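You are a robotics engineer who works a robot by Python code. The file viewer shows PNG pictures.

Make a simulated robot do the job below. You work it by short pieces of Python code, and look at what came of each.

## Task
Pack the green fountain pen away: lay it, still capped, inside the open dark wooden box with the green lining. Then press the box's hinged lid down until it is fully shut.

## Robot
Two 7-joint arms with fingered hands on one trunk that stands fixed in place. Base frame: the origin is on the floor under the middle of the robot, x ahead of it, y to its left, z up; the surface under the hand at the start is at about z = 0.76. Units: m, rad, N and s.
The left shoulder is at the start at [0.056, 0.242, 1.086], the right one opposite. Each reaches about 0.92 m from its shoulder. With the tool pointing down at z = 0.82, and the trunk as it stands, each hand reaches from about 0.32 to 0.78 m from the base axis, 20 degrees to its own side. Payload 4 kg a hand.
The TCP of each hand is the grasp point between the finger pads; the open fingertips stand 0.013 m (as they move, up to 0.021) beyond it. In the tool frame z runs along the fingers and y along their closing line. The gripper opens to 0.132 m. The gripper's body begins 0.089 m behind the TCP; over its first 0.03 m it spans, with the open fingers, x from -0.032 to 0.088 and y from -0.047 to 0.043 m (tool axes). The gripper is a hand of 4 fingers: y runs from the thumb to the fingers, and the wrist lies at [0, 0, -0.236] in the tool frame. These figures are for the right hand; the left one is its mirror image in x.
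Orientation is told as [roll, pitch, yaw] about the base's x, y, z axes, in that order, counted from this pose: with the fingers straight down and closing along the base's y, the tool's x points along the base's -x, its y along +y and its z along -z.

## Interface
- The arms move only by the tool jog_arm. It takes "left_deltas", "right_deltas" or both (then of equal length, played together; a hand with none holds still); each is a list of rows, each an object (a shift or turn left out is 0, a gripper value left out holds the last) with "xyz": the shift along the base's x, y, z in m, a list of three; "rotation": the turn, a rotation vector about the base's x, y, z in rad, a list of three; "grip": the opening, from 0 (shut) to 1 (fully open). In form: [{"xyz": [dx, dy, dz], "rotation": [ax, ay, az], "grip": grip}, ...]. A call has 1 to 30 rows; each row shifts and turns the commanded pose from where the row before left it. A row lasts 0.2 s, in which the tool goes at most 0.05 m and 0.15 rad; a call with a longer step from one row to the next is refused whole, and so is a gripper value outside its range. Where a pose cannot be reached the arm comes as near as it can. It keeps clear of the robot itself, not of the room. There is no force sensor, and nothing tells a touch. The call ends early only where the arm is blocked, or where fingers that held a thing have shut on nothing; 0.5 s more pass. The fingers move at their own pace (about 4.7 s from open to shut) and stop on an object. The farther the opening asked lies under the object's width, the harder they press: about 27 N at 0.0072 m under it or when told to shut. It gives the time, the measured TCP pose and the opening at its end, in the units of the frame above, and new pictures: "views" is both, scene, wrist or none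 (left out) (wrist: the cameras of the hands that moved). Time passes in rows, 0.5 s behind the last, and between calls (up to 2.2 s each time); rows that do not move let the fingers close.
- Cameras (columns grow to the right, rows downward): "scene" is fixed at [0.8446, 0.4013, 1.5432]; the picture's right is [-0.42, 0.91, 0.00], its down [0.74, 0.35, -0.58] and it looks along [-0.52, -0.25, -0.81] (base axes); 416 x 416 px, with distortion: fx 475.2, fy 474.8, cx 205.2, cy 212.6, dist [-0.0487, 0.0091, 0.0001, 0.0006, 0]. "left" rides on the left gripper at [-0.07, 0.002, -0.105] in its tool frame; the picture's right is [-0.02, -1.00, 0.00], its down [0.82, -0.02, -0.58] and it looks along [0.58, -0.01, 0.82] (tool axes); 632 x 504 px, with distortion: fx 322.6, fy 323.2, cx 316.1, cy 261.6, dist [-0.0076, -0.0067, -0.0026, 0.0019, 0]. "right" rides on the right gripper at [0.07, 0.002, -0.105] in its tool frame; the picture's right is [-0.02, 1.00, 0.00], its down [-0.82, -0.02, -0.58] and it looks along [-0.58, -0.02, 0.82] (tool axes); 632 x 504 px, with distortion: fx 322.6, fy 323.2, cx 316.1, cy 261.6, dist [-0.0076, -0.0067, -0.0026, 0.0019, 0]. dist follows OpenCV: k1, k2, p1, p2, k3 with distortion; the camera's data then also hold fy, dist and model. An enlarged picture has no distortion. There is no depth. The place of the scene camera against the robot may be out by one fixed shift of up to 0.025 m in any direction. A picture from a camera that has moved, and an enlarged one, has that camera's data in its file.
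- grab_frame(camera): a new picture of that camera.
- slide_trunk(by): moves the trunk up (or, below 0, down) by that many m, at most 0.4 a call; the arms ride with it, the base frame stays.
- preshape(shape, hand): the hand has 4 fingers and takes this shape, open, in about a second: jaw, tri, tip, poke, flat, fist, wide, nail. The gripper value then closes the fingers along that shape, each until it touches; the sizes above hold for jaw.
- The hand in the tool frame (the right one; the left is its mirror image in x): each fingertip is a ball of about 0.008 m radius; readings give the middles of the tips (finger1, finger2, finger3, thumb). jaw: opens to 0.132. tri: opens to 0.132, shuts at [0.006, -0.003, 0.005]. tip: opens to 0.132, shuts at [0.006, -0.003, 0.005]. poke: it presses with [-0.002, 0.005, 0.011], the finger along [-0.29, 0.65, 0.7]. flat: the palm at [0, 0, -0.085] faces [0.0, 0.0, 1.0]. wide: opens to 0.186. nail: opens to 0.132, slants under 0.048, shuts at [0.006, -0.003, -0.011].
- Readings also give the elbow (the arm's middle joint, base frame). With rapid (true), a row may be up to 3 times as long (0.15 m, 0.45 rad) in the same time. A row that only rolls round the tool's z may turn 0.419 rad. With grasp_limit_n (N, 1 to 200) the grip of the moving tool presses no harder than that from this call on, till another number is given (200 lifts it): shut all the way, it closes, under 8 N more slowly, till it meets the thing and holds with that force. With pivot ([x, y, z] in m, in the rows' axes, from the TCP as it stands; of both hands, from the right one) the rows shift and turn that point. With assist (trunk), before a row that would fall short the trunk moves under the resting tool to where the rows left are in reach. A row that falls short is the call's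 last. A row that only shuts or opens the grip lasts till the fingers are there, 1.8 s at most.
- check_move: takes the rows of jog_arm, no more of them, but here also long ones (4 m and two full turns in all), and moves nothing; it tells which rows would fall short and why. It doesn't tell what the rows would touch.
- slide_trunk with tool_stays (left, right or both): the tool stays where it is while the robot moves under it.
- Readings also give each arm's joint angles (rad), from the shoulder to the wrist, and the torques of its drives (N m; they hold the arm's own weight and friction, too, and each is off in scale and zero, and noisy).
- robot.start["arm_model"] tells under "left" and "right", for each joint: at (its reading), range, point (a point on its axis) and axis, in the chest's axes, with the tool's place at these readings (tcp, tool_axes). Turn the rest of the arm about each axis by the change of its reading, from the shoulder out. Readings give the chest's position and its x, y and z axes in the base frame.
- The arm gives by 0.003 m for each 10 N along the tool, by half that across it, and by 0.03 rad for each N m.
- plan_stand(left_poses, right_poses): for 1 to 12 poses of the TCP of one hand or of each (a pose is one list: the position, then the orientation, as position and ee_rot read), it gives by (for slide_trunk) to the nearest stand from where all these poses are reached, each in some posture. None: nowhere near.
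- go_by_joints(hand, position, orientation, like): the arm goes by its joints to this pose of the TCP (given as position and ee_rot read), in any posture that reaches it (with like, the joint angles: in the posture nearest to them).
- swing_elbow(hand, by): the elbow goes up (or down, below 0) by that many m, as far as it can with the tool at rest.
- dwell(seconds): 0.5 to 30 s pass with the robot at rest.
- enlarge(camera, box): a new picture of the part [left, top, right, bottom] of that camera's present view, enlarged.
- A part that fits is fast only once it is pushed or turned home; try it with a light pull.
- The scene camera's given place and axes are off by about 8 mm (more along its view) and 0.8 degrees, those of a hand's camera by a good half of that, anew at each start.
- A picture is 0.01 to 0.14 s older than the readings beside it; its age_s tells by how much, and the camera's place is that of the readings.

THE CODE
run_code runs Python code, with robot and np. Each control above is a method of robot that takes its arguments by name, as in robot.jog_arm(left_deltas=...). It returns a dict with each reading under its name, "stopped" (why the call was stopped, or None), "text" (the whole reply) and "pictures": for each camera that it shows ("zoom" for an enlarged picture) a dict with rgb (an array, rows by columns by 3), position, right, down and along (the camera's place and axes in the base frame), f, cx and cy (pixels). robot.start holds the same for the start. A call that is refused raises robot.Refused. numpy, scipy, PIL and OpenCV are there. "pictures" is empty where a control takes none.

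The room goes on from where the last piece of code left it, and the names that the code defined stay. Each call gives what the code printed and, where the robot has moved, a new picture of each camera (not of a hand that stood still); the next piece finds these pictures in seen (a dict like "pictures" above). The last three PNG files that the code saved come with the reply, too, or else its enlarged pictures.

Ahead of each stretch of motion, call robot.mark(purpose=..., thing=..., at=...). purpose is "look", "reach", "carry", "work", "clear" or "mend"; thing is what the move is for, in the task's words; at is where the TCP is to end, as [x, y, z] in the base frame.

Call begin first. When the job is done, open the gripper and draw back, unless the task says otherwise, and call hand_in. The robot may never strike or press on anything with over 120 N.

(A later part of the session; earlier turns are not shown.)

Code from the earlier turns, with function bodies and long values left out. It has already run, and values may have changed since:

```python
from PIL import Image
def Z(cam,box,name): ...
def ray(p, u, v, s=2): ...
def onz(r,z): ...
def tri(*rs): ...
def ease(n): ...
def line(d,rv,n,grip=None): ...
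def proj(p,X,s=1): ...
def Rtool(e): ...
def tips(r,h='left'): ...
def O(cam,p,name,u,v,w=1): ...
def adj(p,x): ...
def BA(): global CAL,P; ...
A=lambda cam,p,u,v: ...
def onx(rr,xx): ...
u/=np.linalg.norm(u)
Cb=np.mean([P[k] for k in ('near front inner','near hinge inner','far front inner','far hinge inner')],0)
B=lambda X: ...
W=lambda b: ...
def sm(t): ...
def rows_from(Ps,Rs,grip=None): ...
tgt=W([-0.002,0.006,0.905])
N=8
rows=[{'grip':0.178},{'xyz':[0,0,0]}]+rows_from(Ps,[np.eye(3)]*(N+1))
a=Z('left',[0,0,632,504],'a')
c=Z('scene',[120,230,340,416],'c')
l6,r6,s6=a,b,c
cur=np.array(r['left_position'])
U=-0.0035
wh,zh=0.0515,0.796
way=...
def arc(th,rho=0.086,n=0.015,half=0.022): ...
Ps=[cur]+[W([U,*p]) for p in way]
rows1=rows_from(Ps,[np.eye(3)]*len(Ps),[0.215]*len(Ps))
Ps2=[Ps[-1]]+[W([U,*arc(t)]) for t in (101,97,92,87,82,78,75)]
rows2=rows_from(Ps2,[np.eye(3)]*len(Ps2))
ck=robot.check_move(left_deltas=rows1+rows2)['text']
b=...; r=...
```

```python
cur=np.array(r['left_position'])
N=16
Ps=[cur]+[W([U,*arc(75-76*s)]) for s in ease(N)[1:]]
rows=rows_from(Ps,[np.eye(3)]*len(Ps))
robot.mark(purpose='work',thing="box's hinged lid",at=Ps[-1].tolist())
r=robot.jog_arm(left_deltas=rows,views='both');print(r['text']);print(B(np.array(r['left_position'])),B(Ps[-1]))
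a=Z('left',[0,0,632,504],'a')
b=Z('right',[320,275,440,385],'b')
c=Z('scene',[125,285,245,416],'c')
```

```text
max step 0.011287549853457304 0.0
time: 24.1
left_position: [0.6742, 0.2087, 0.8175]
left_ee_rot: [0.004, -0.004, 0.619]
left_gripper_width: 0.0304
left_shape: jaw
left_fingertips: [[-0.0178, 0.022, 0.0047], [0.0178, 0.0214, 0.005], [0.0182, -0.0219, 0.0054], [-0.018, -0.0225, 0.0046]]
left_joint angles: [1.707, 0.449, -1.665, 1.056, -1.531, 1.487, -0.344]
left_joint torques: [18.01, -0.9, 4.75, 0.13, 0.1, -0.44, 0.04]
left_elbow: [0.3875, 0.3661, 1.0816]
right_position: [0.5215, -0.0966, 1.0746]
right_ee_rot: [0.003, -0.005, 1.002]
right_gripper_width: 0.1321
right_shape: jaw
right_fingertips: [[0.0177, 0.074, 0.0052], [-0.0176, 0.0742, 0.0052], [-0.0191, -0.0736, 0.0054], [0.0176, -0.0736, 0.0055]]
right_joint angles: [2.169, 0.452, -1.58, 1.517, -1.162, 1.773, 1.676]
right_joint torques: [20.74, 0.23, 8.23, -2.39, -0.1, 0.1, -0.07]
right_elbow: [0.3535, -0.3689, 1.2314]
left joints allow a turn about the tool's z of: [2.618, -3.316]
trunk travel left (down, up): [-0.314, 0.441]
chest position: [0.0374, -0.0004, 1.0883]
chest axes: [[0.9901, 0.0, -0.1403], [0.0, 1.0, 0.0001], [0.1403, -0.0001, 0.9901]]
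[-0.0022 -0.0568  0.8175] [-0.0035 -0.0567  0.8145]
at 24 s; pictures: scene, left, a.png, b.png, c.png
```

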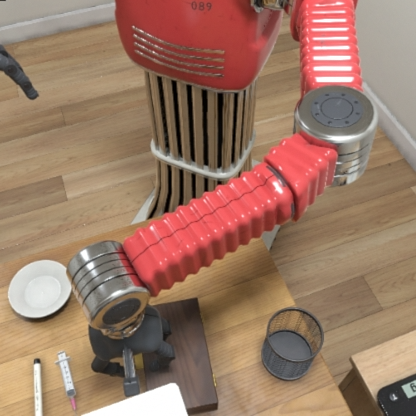

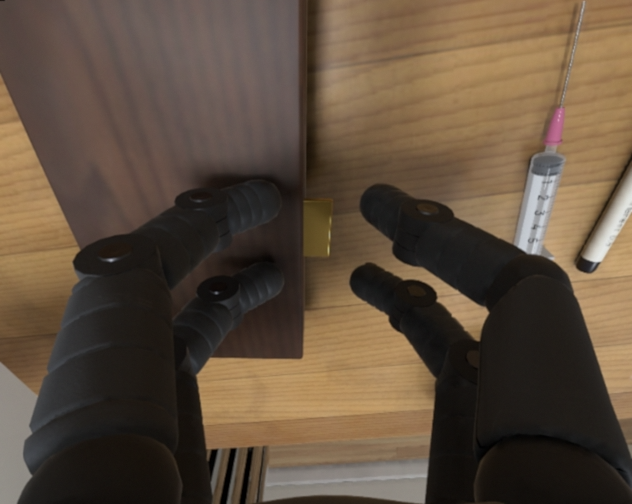

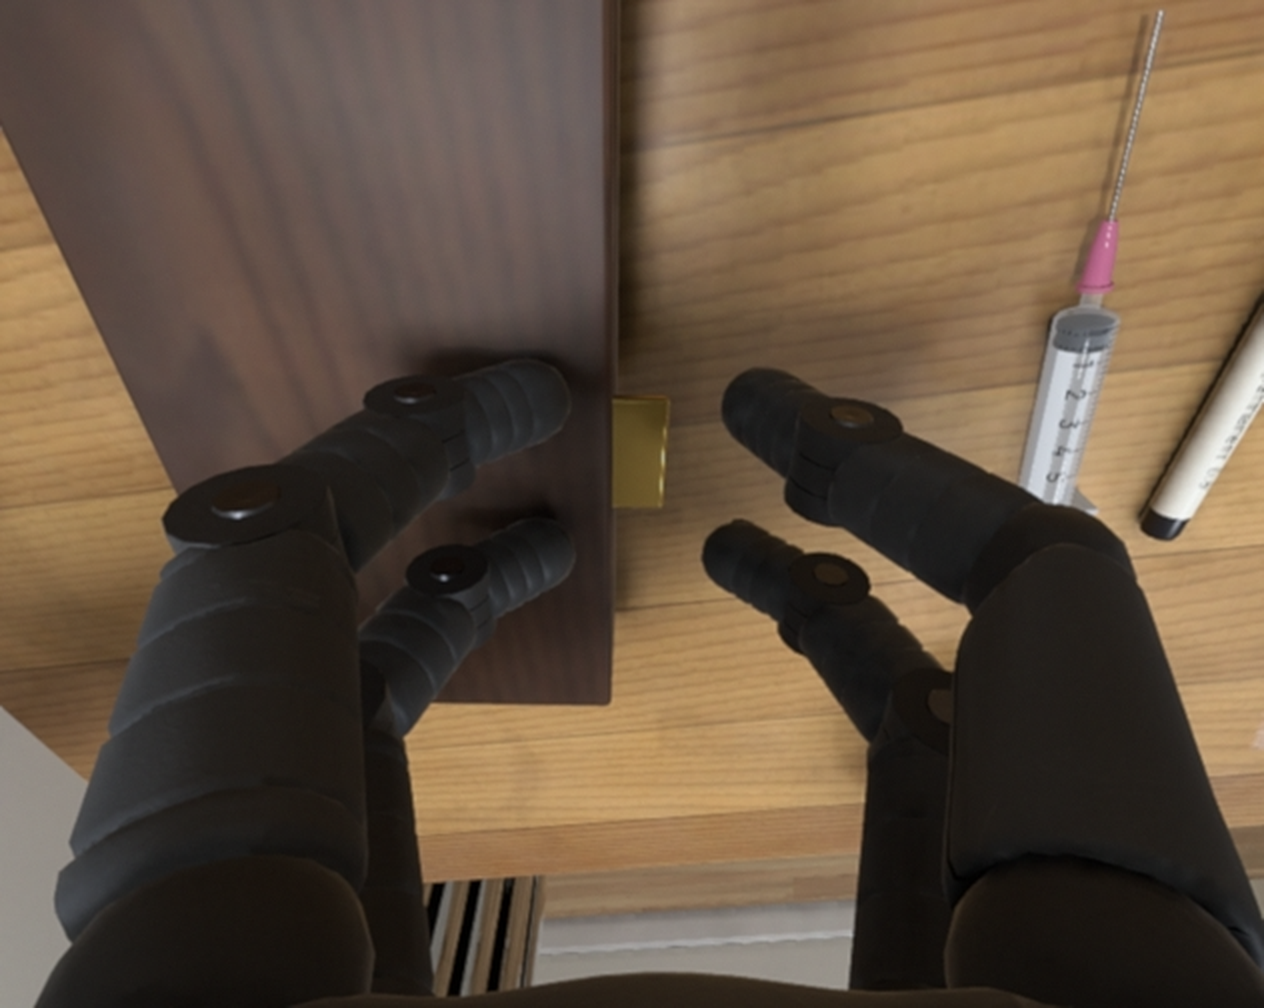

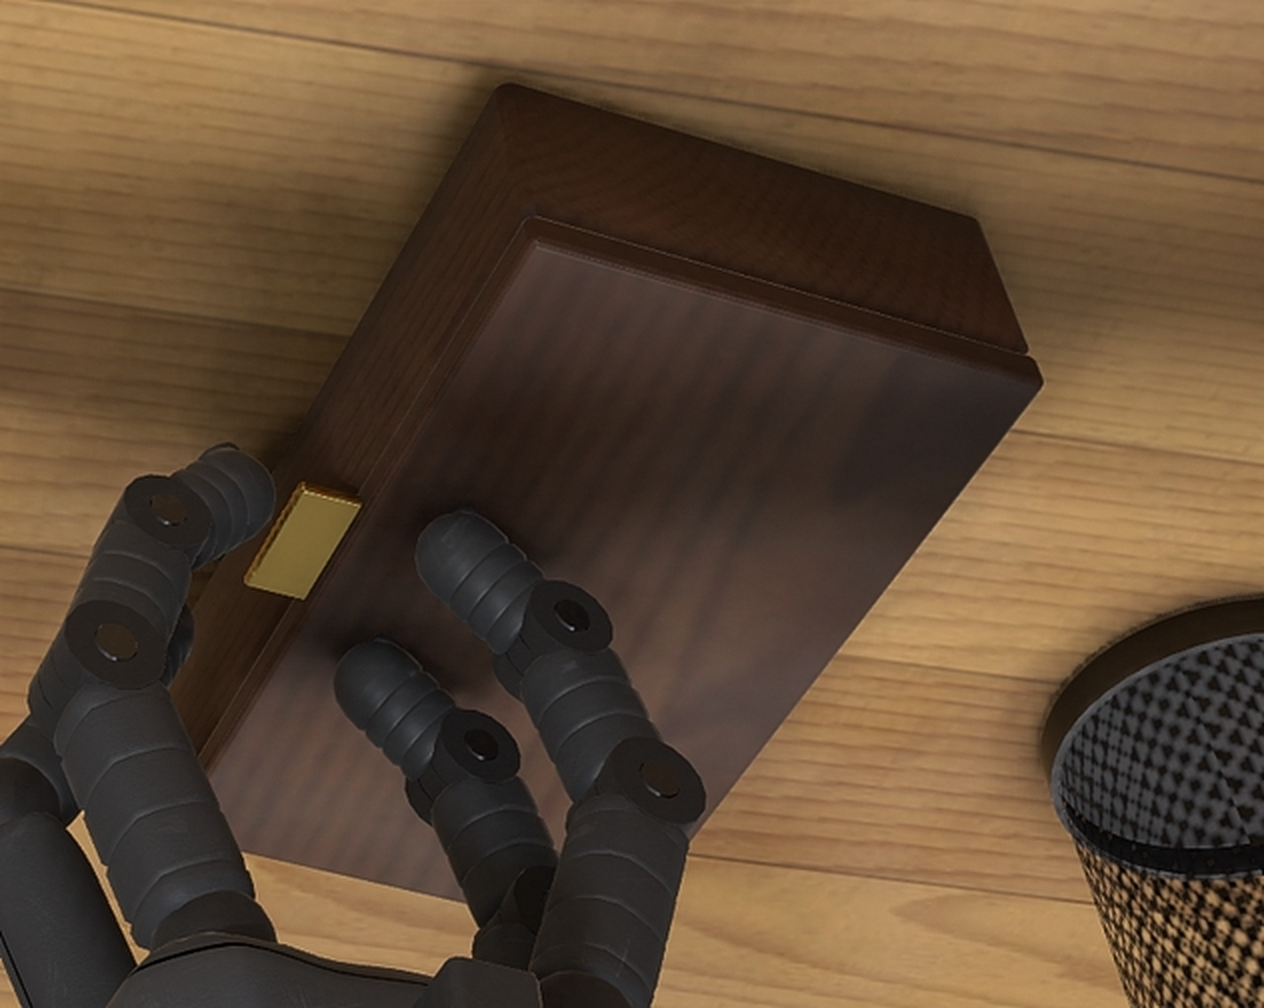

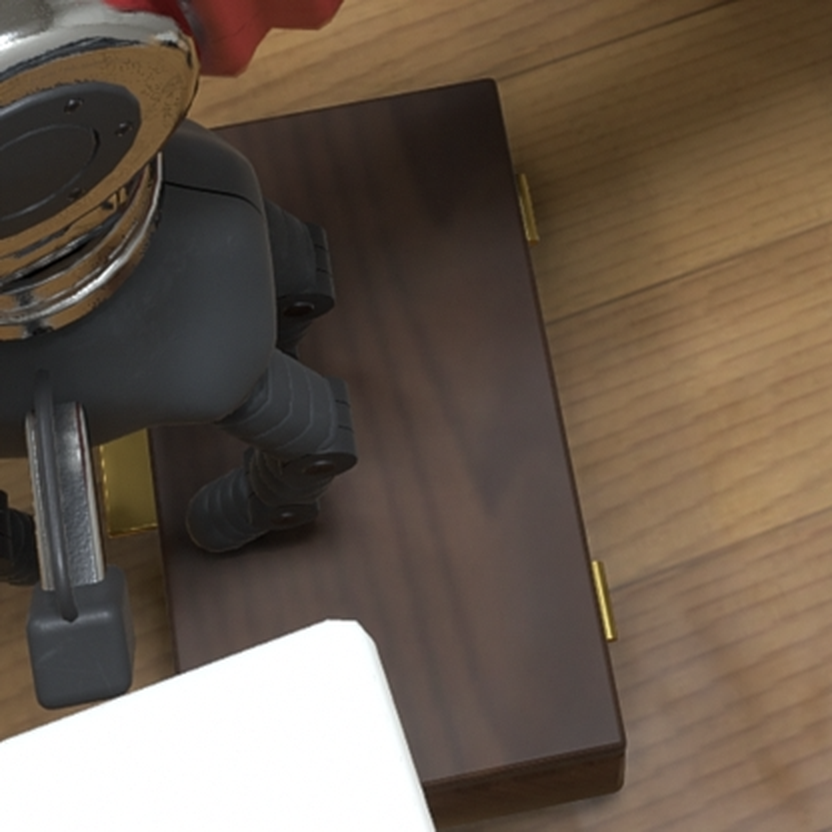

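```python
def ZB(cam,box,name,g=0.55):
    z=robot.enlarge(camera=cam,box=box)['pictures']['zoom']
    im=Image.fromarray((255*(z['rgb']/255.)**g).astype('uint8'))
    im.resize((im.width*2,im.height*2),Image.LANCZOS).save(name+'.png');return z
a=ZB('right',[350,278,425,330],'a')
b=ZB('scene',[170,380,225,416],'b')
```

```text
at 24 s; pictures: a.png, b.png
```

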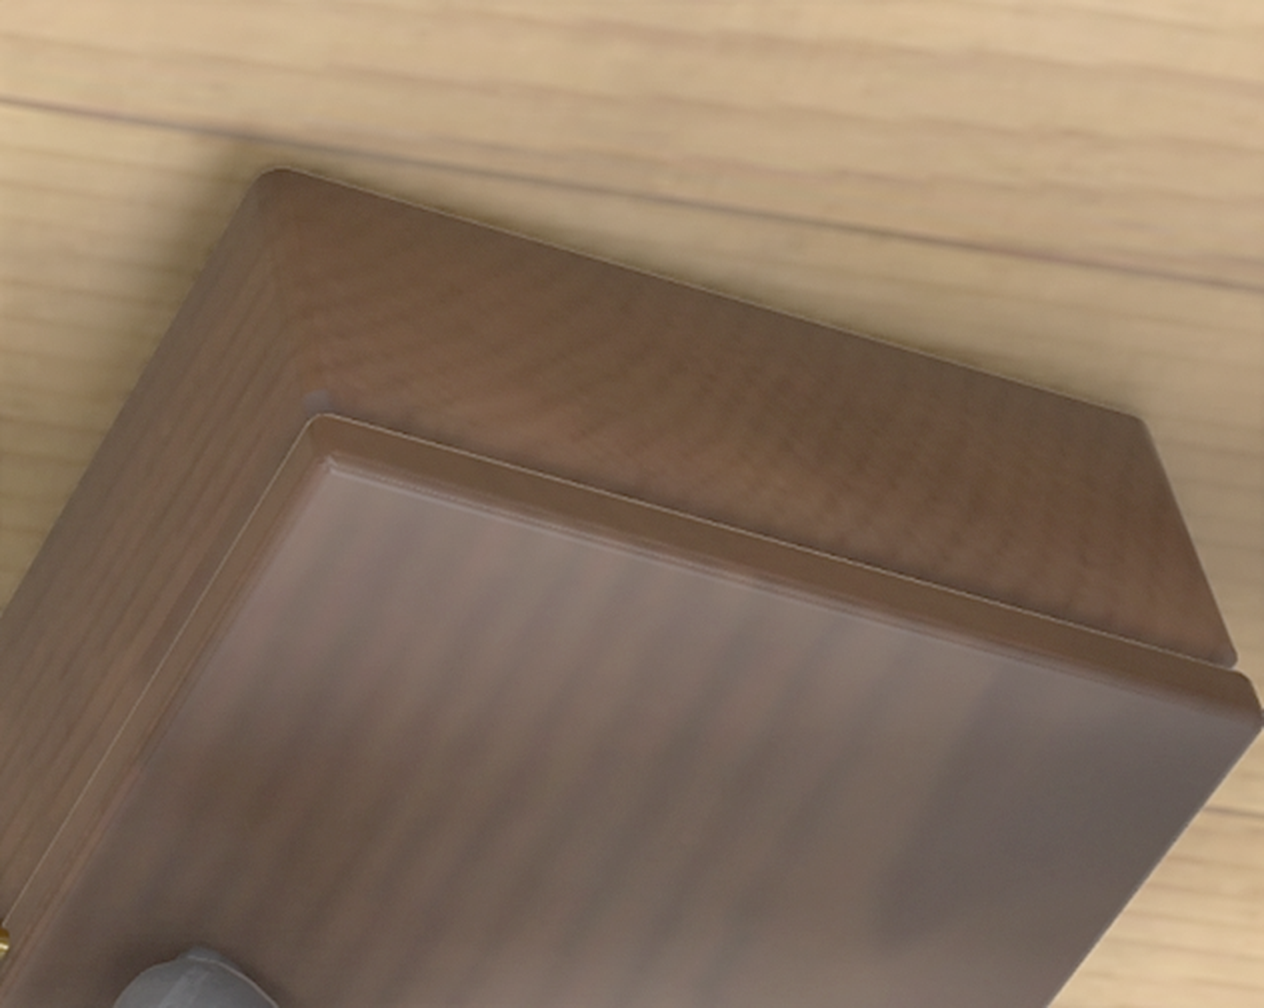

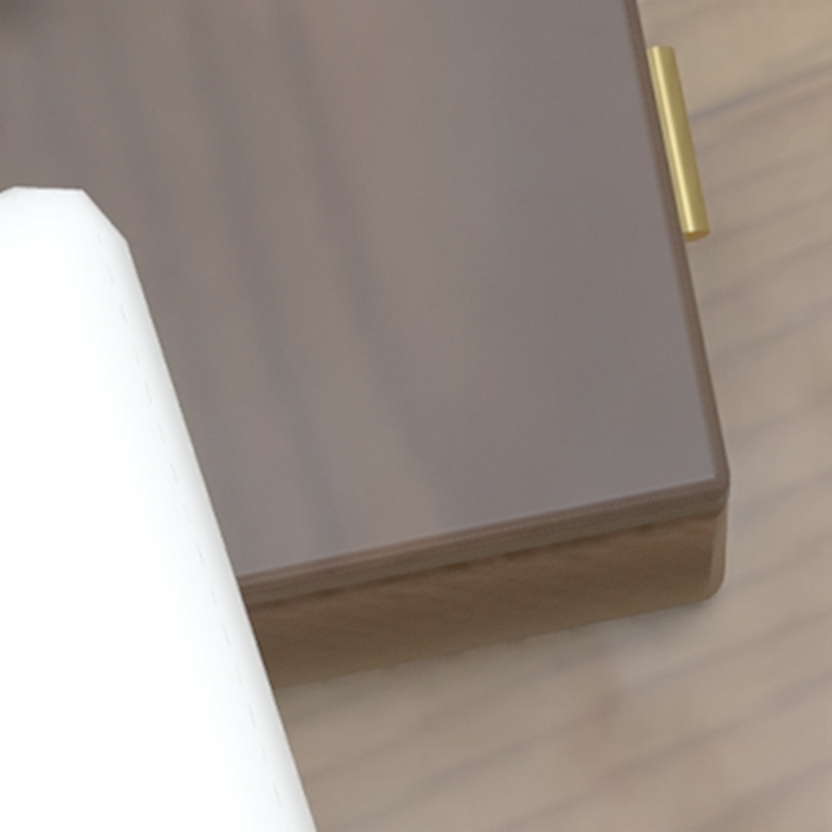

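```python
r7=a
def onu(rr,uu):
    o,d=rr;return B(o+d*(uu-(o-Cb)@u)/(d@u))
for n,ps_ in {'box bottom':((320,174),(1120,411)),'lid lower':((350,417),(1220,666)),'lid top':((350,472),(1220,718))}.items():
    q=[onu(A('r',r7,*p),-0.0885) for p in ps_];print(n,q,np.degrees(np.arctan2(q[0][2]-q[1][2],q[1][1]-q[0][1])))
```

```text
box bottom [array([-0.0885, -0.0435,  0.7627]), array([-0.0885,  0.0463,  0.7631])] -0.2524021195961829
lid lower [array([-0.0885, -0.0461,  0.7992]), array([-0.0885,  0.0465,  0.7996])] -0.22615443101302385
lid top [array([-0.0885, -0.0474,  0.8071]), array([-0.0885,  0.044 ,  0.8074])] -0.1324535906490366
at 24 s; pictures: none, as the robot has not moved
```

```python
cur=np.array(r['left_position']);tgt=np.array([0.50,0.30,0.99]);N=16
Ps=[cur+(tgt-cur)*np.array([sm((i-2)/(N-2)),sm((i-2)/(N-2)),sm(i/12)]) for i in range(N+1)]
rows=rows_from(Ps,[np.eye(3)]*(N+1),[None,None,None]+[1.0]*(N-2))
robot.mark(purpose='clear',thing="box's hinged lid",at=tgt.tolist())
r=robot.jog_arm(left_deltas=rows,views='both');print(r['text'])
a=ZB('right',[350,278,425,330],'a')
b=Z('right',[200,150,520,440],'b')
```

```text
max step 0.029406325513019322 0.0
time: 27.7
left_position: [0.4989, 0.3, 0.9864]
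left_ee_rot: [0.0, -0.002, 0.619]
left_gripper_width: 0.1322
left_shape: jaw
left_fingertips: [[-0.0178, 0.074, 0.006], [0.0182, 0.0748, 0.0058], [0.0175, -0.0735, 0.0062], [-0.0174, -0.0742, 0.0047]]
left_joint angles: [2.039, 0.986, -1.592, 1.82, -1.335, 1.766, -0.098]
left_joint torques: [14.92, -3.43, 7.31, -1.82, 0.04, 0.08, -0.04]
left_elbow: [0.2647, 0.5215, 1.1542]
right_position: [0.5211, -0.0981, 1.0742]
right_ee_rot: [0.005, -0.005, 1.002]
right_gripper_width: 0.1321
right_shape: jaw
right_fingertips: [[0.0177, 0.074, 0.0052], [-0.0176, 0.0742, 0.0052], [-0.0191, -0.0736, 0.0054], [0.0176, -0.0736, 0.0055]]
right_joint angles: [2.175, 0.45, -1.576, 1.513, -1.159, 1.777, 1.676]
right_joint torques: [20.79, 0.08, 8.93, -1.88, -0.03, 0.03, -0.07]
right_elbow: [0.353, -0.3681, 1.2322]
left joints allow a turn about the tool's z of: [2.793, -3.142]
trunk travel left (down, up): [-0.314, 0.441]
chest position: [0.0391, 0.0003, 1.0854]
chest axes: [[0.9897, 0.0, -0.1433], [0.0, 1.0, 0.0], [0.1433, 0.0, 0.9897]]
at 28 s; pictures: scene, left, a.png, b.png
```

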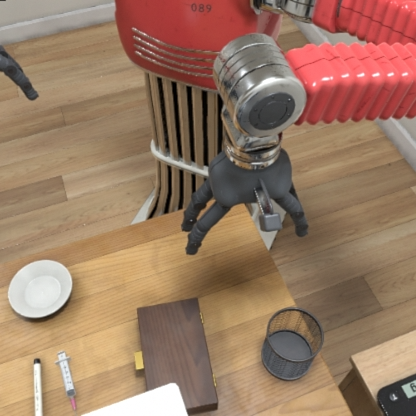

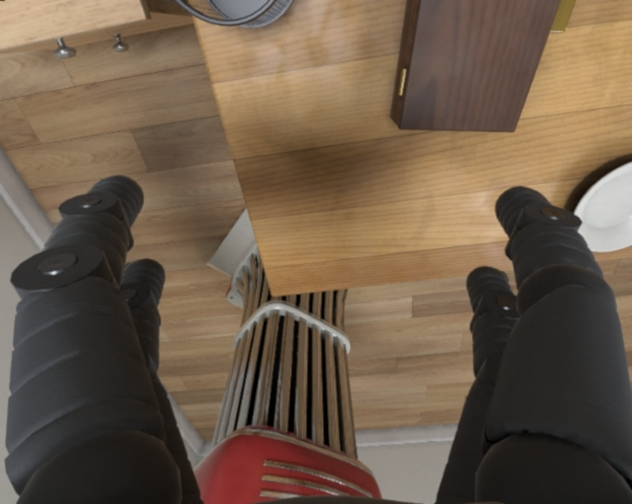

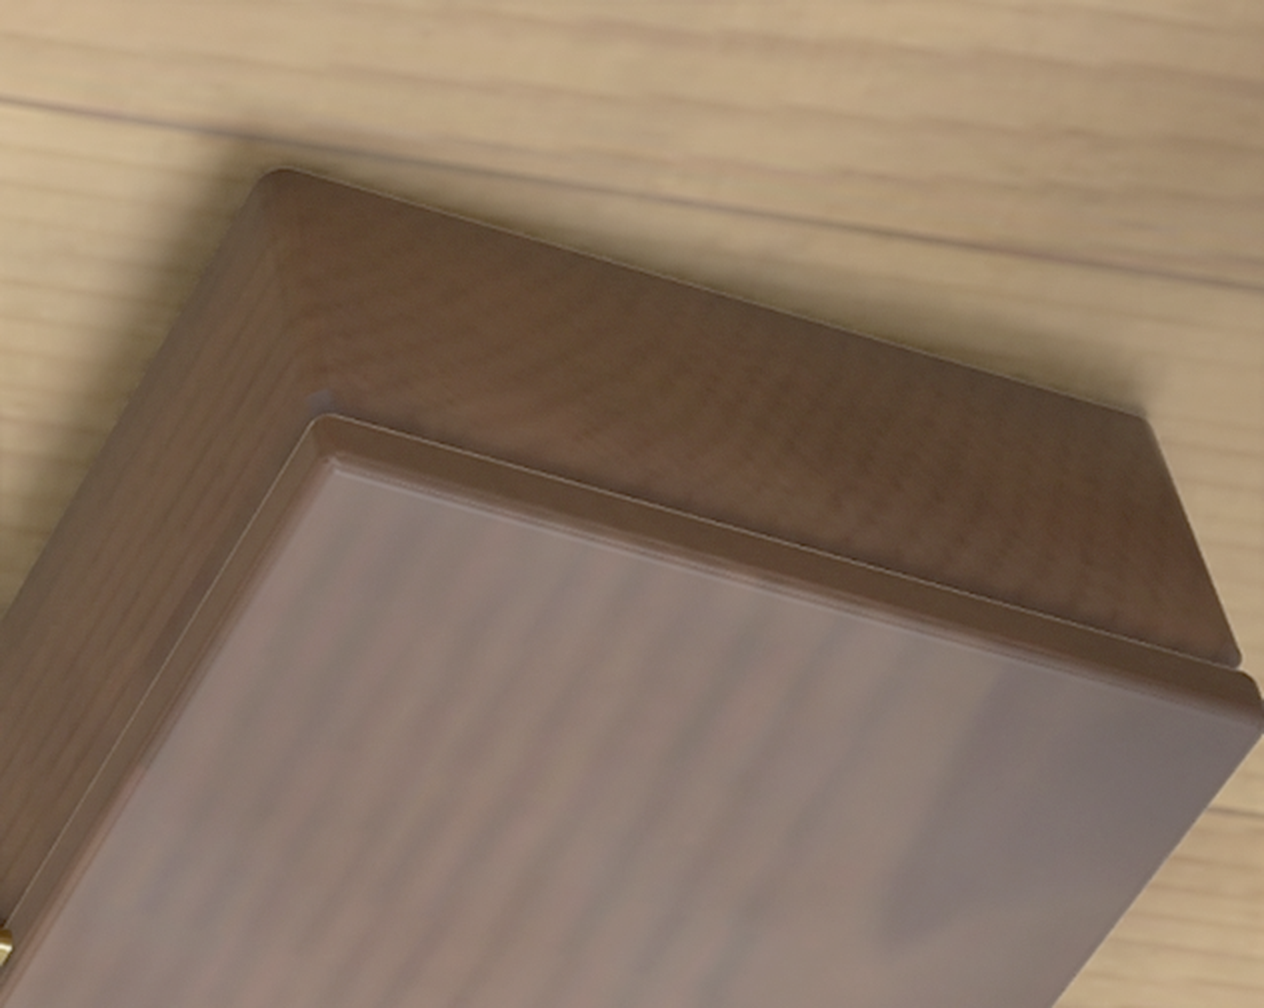

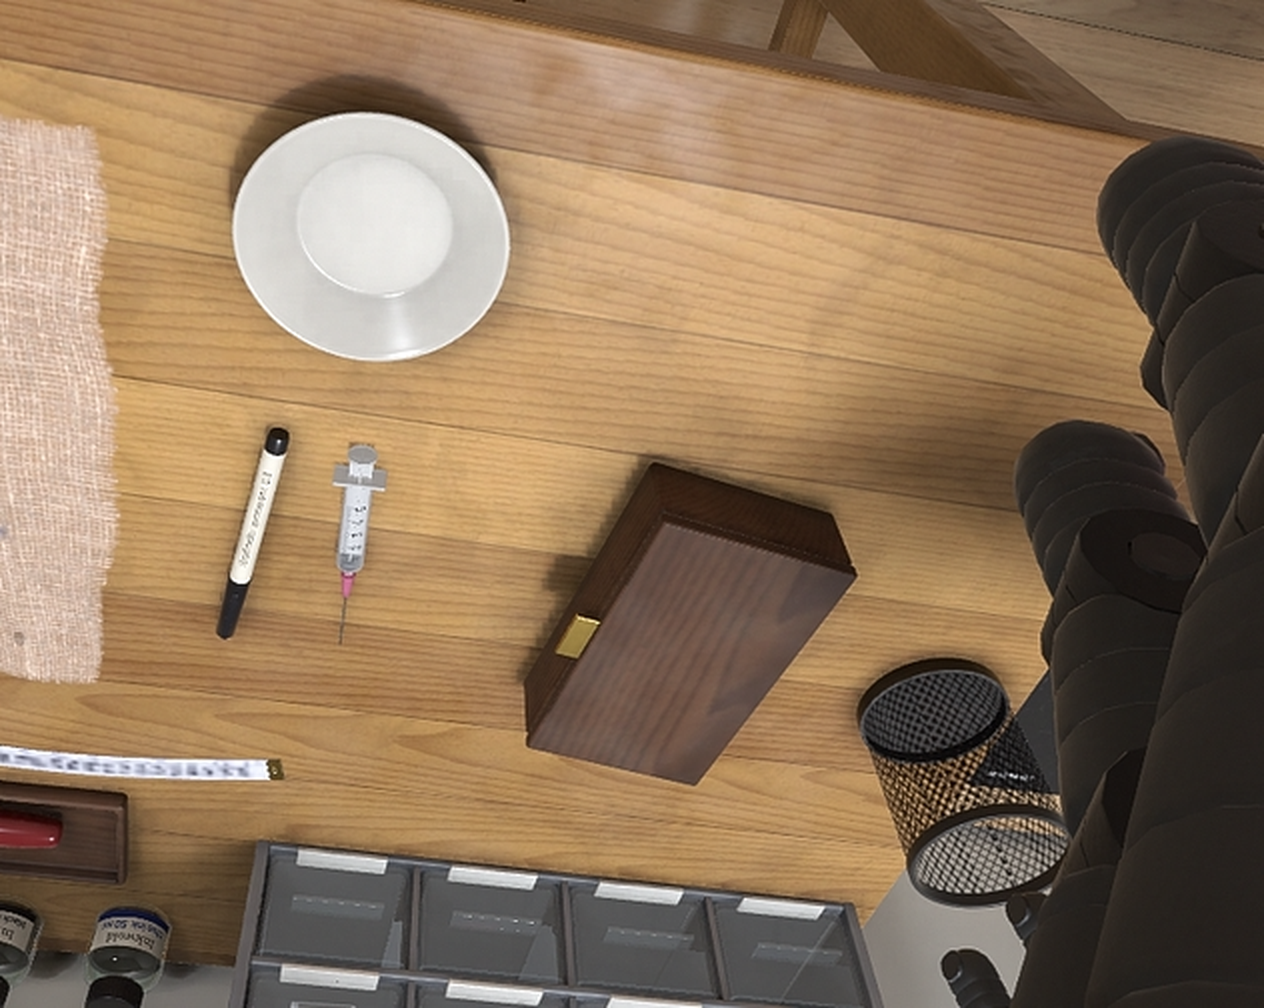

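Request:
hand_in()

```text
Handed in.
```

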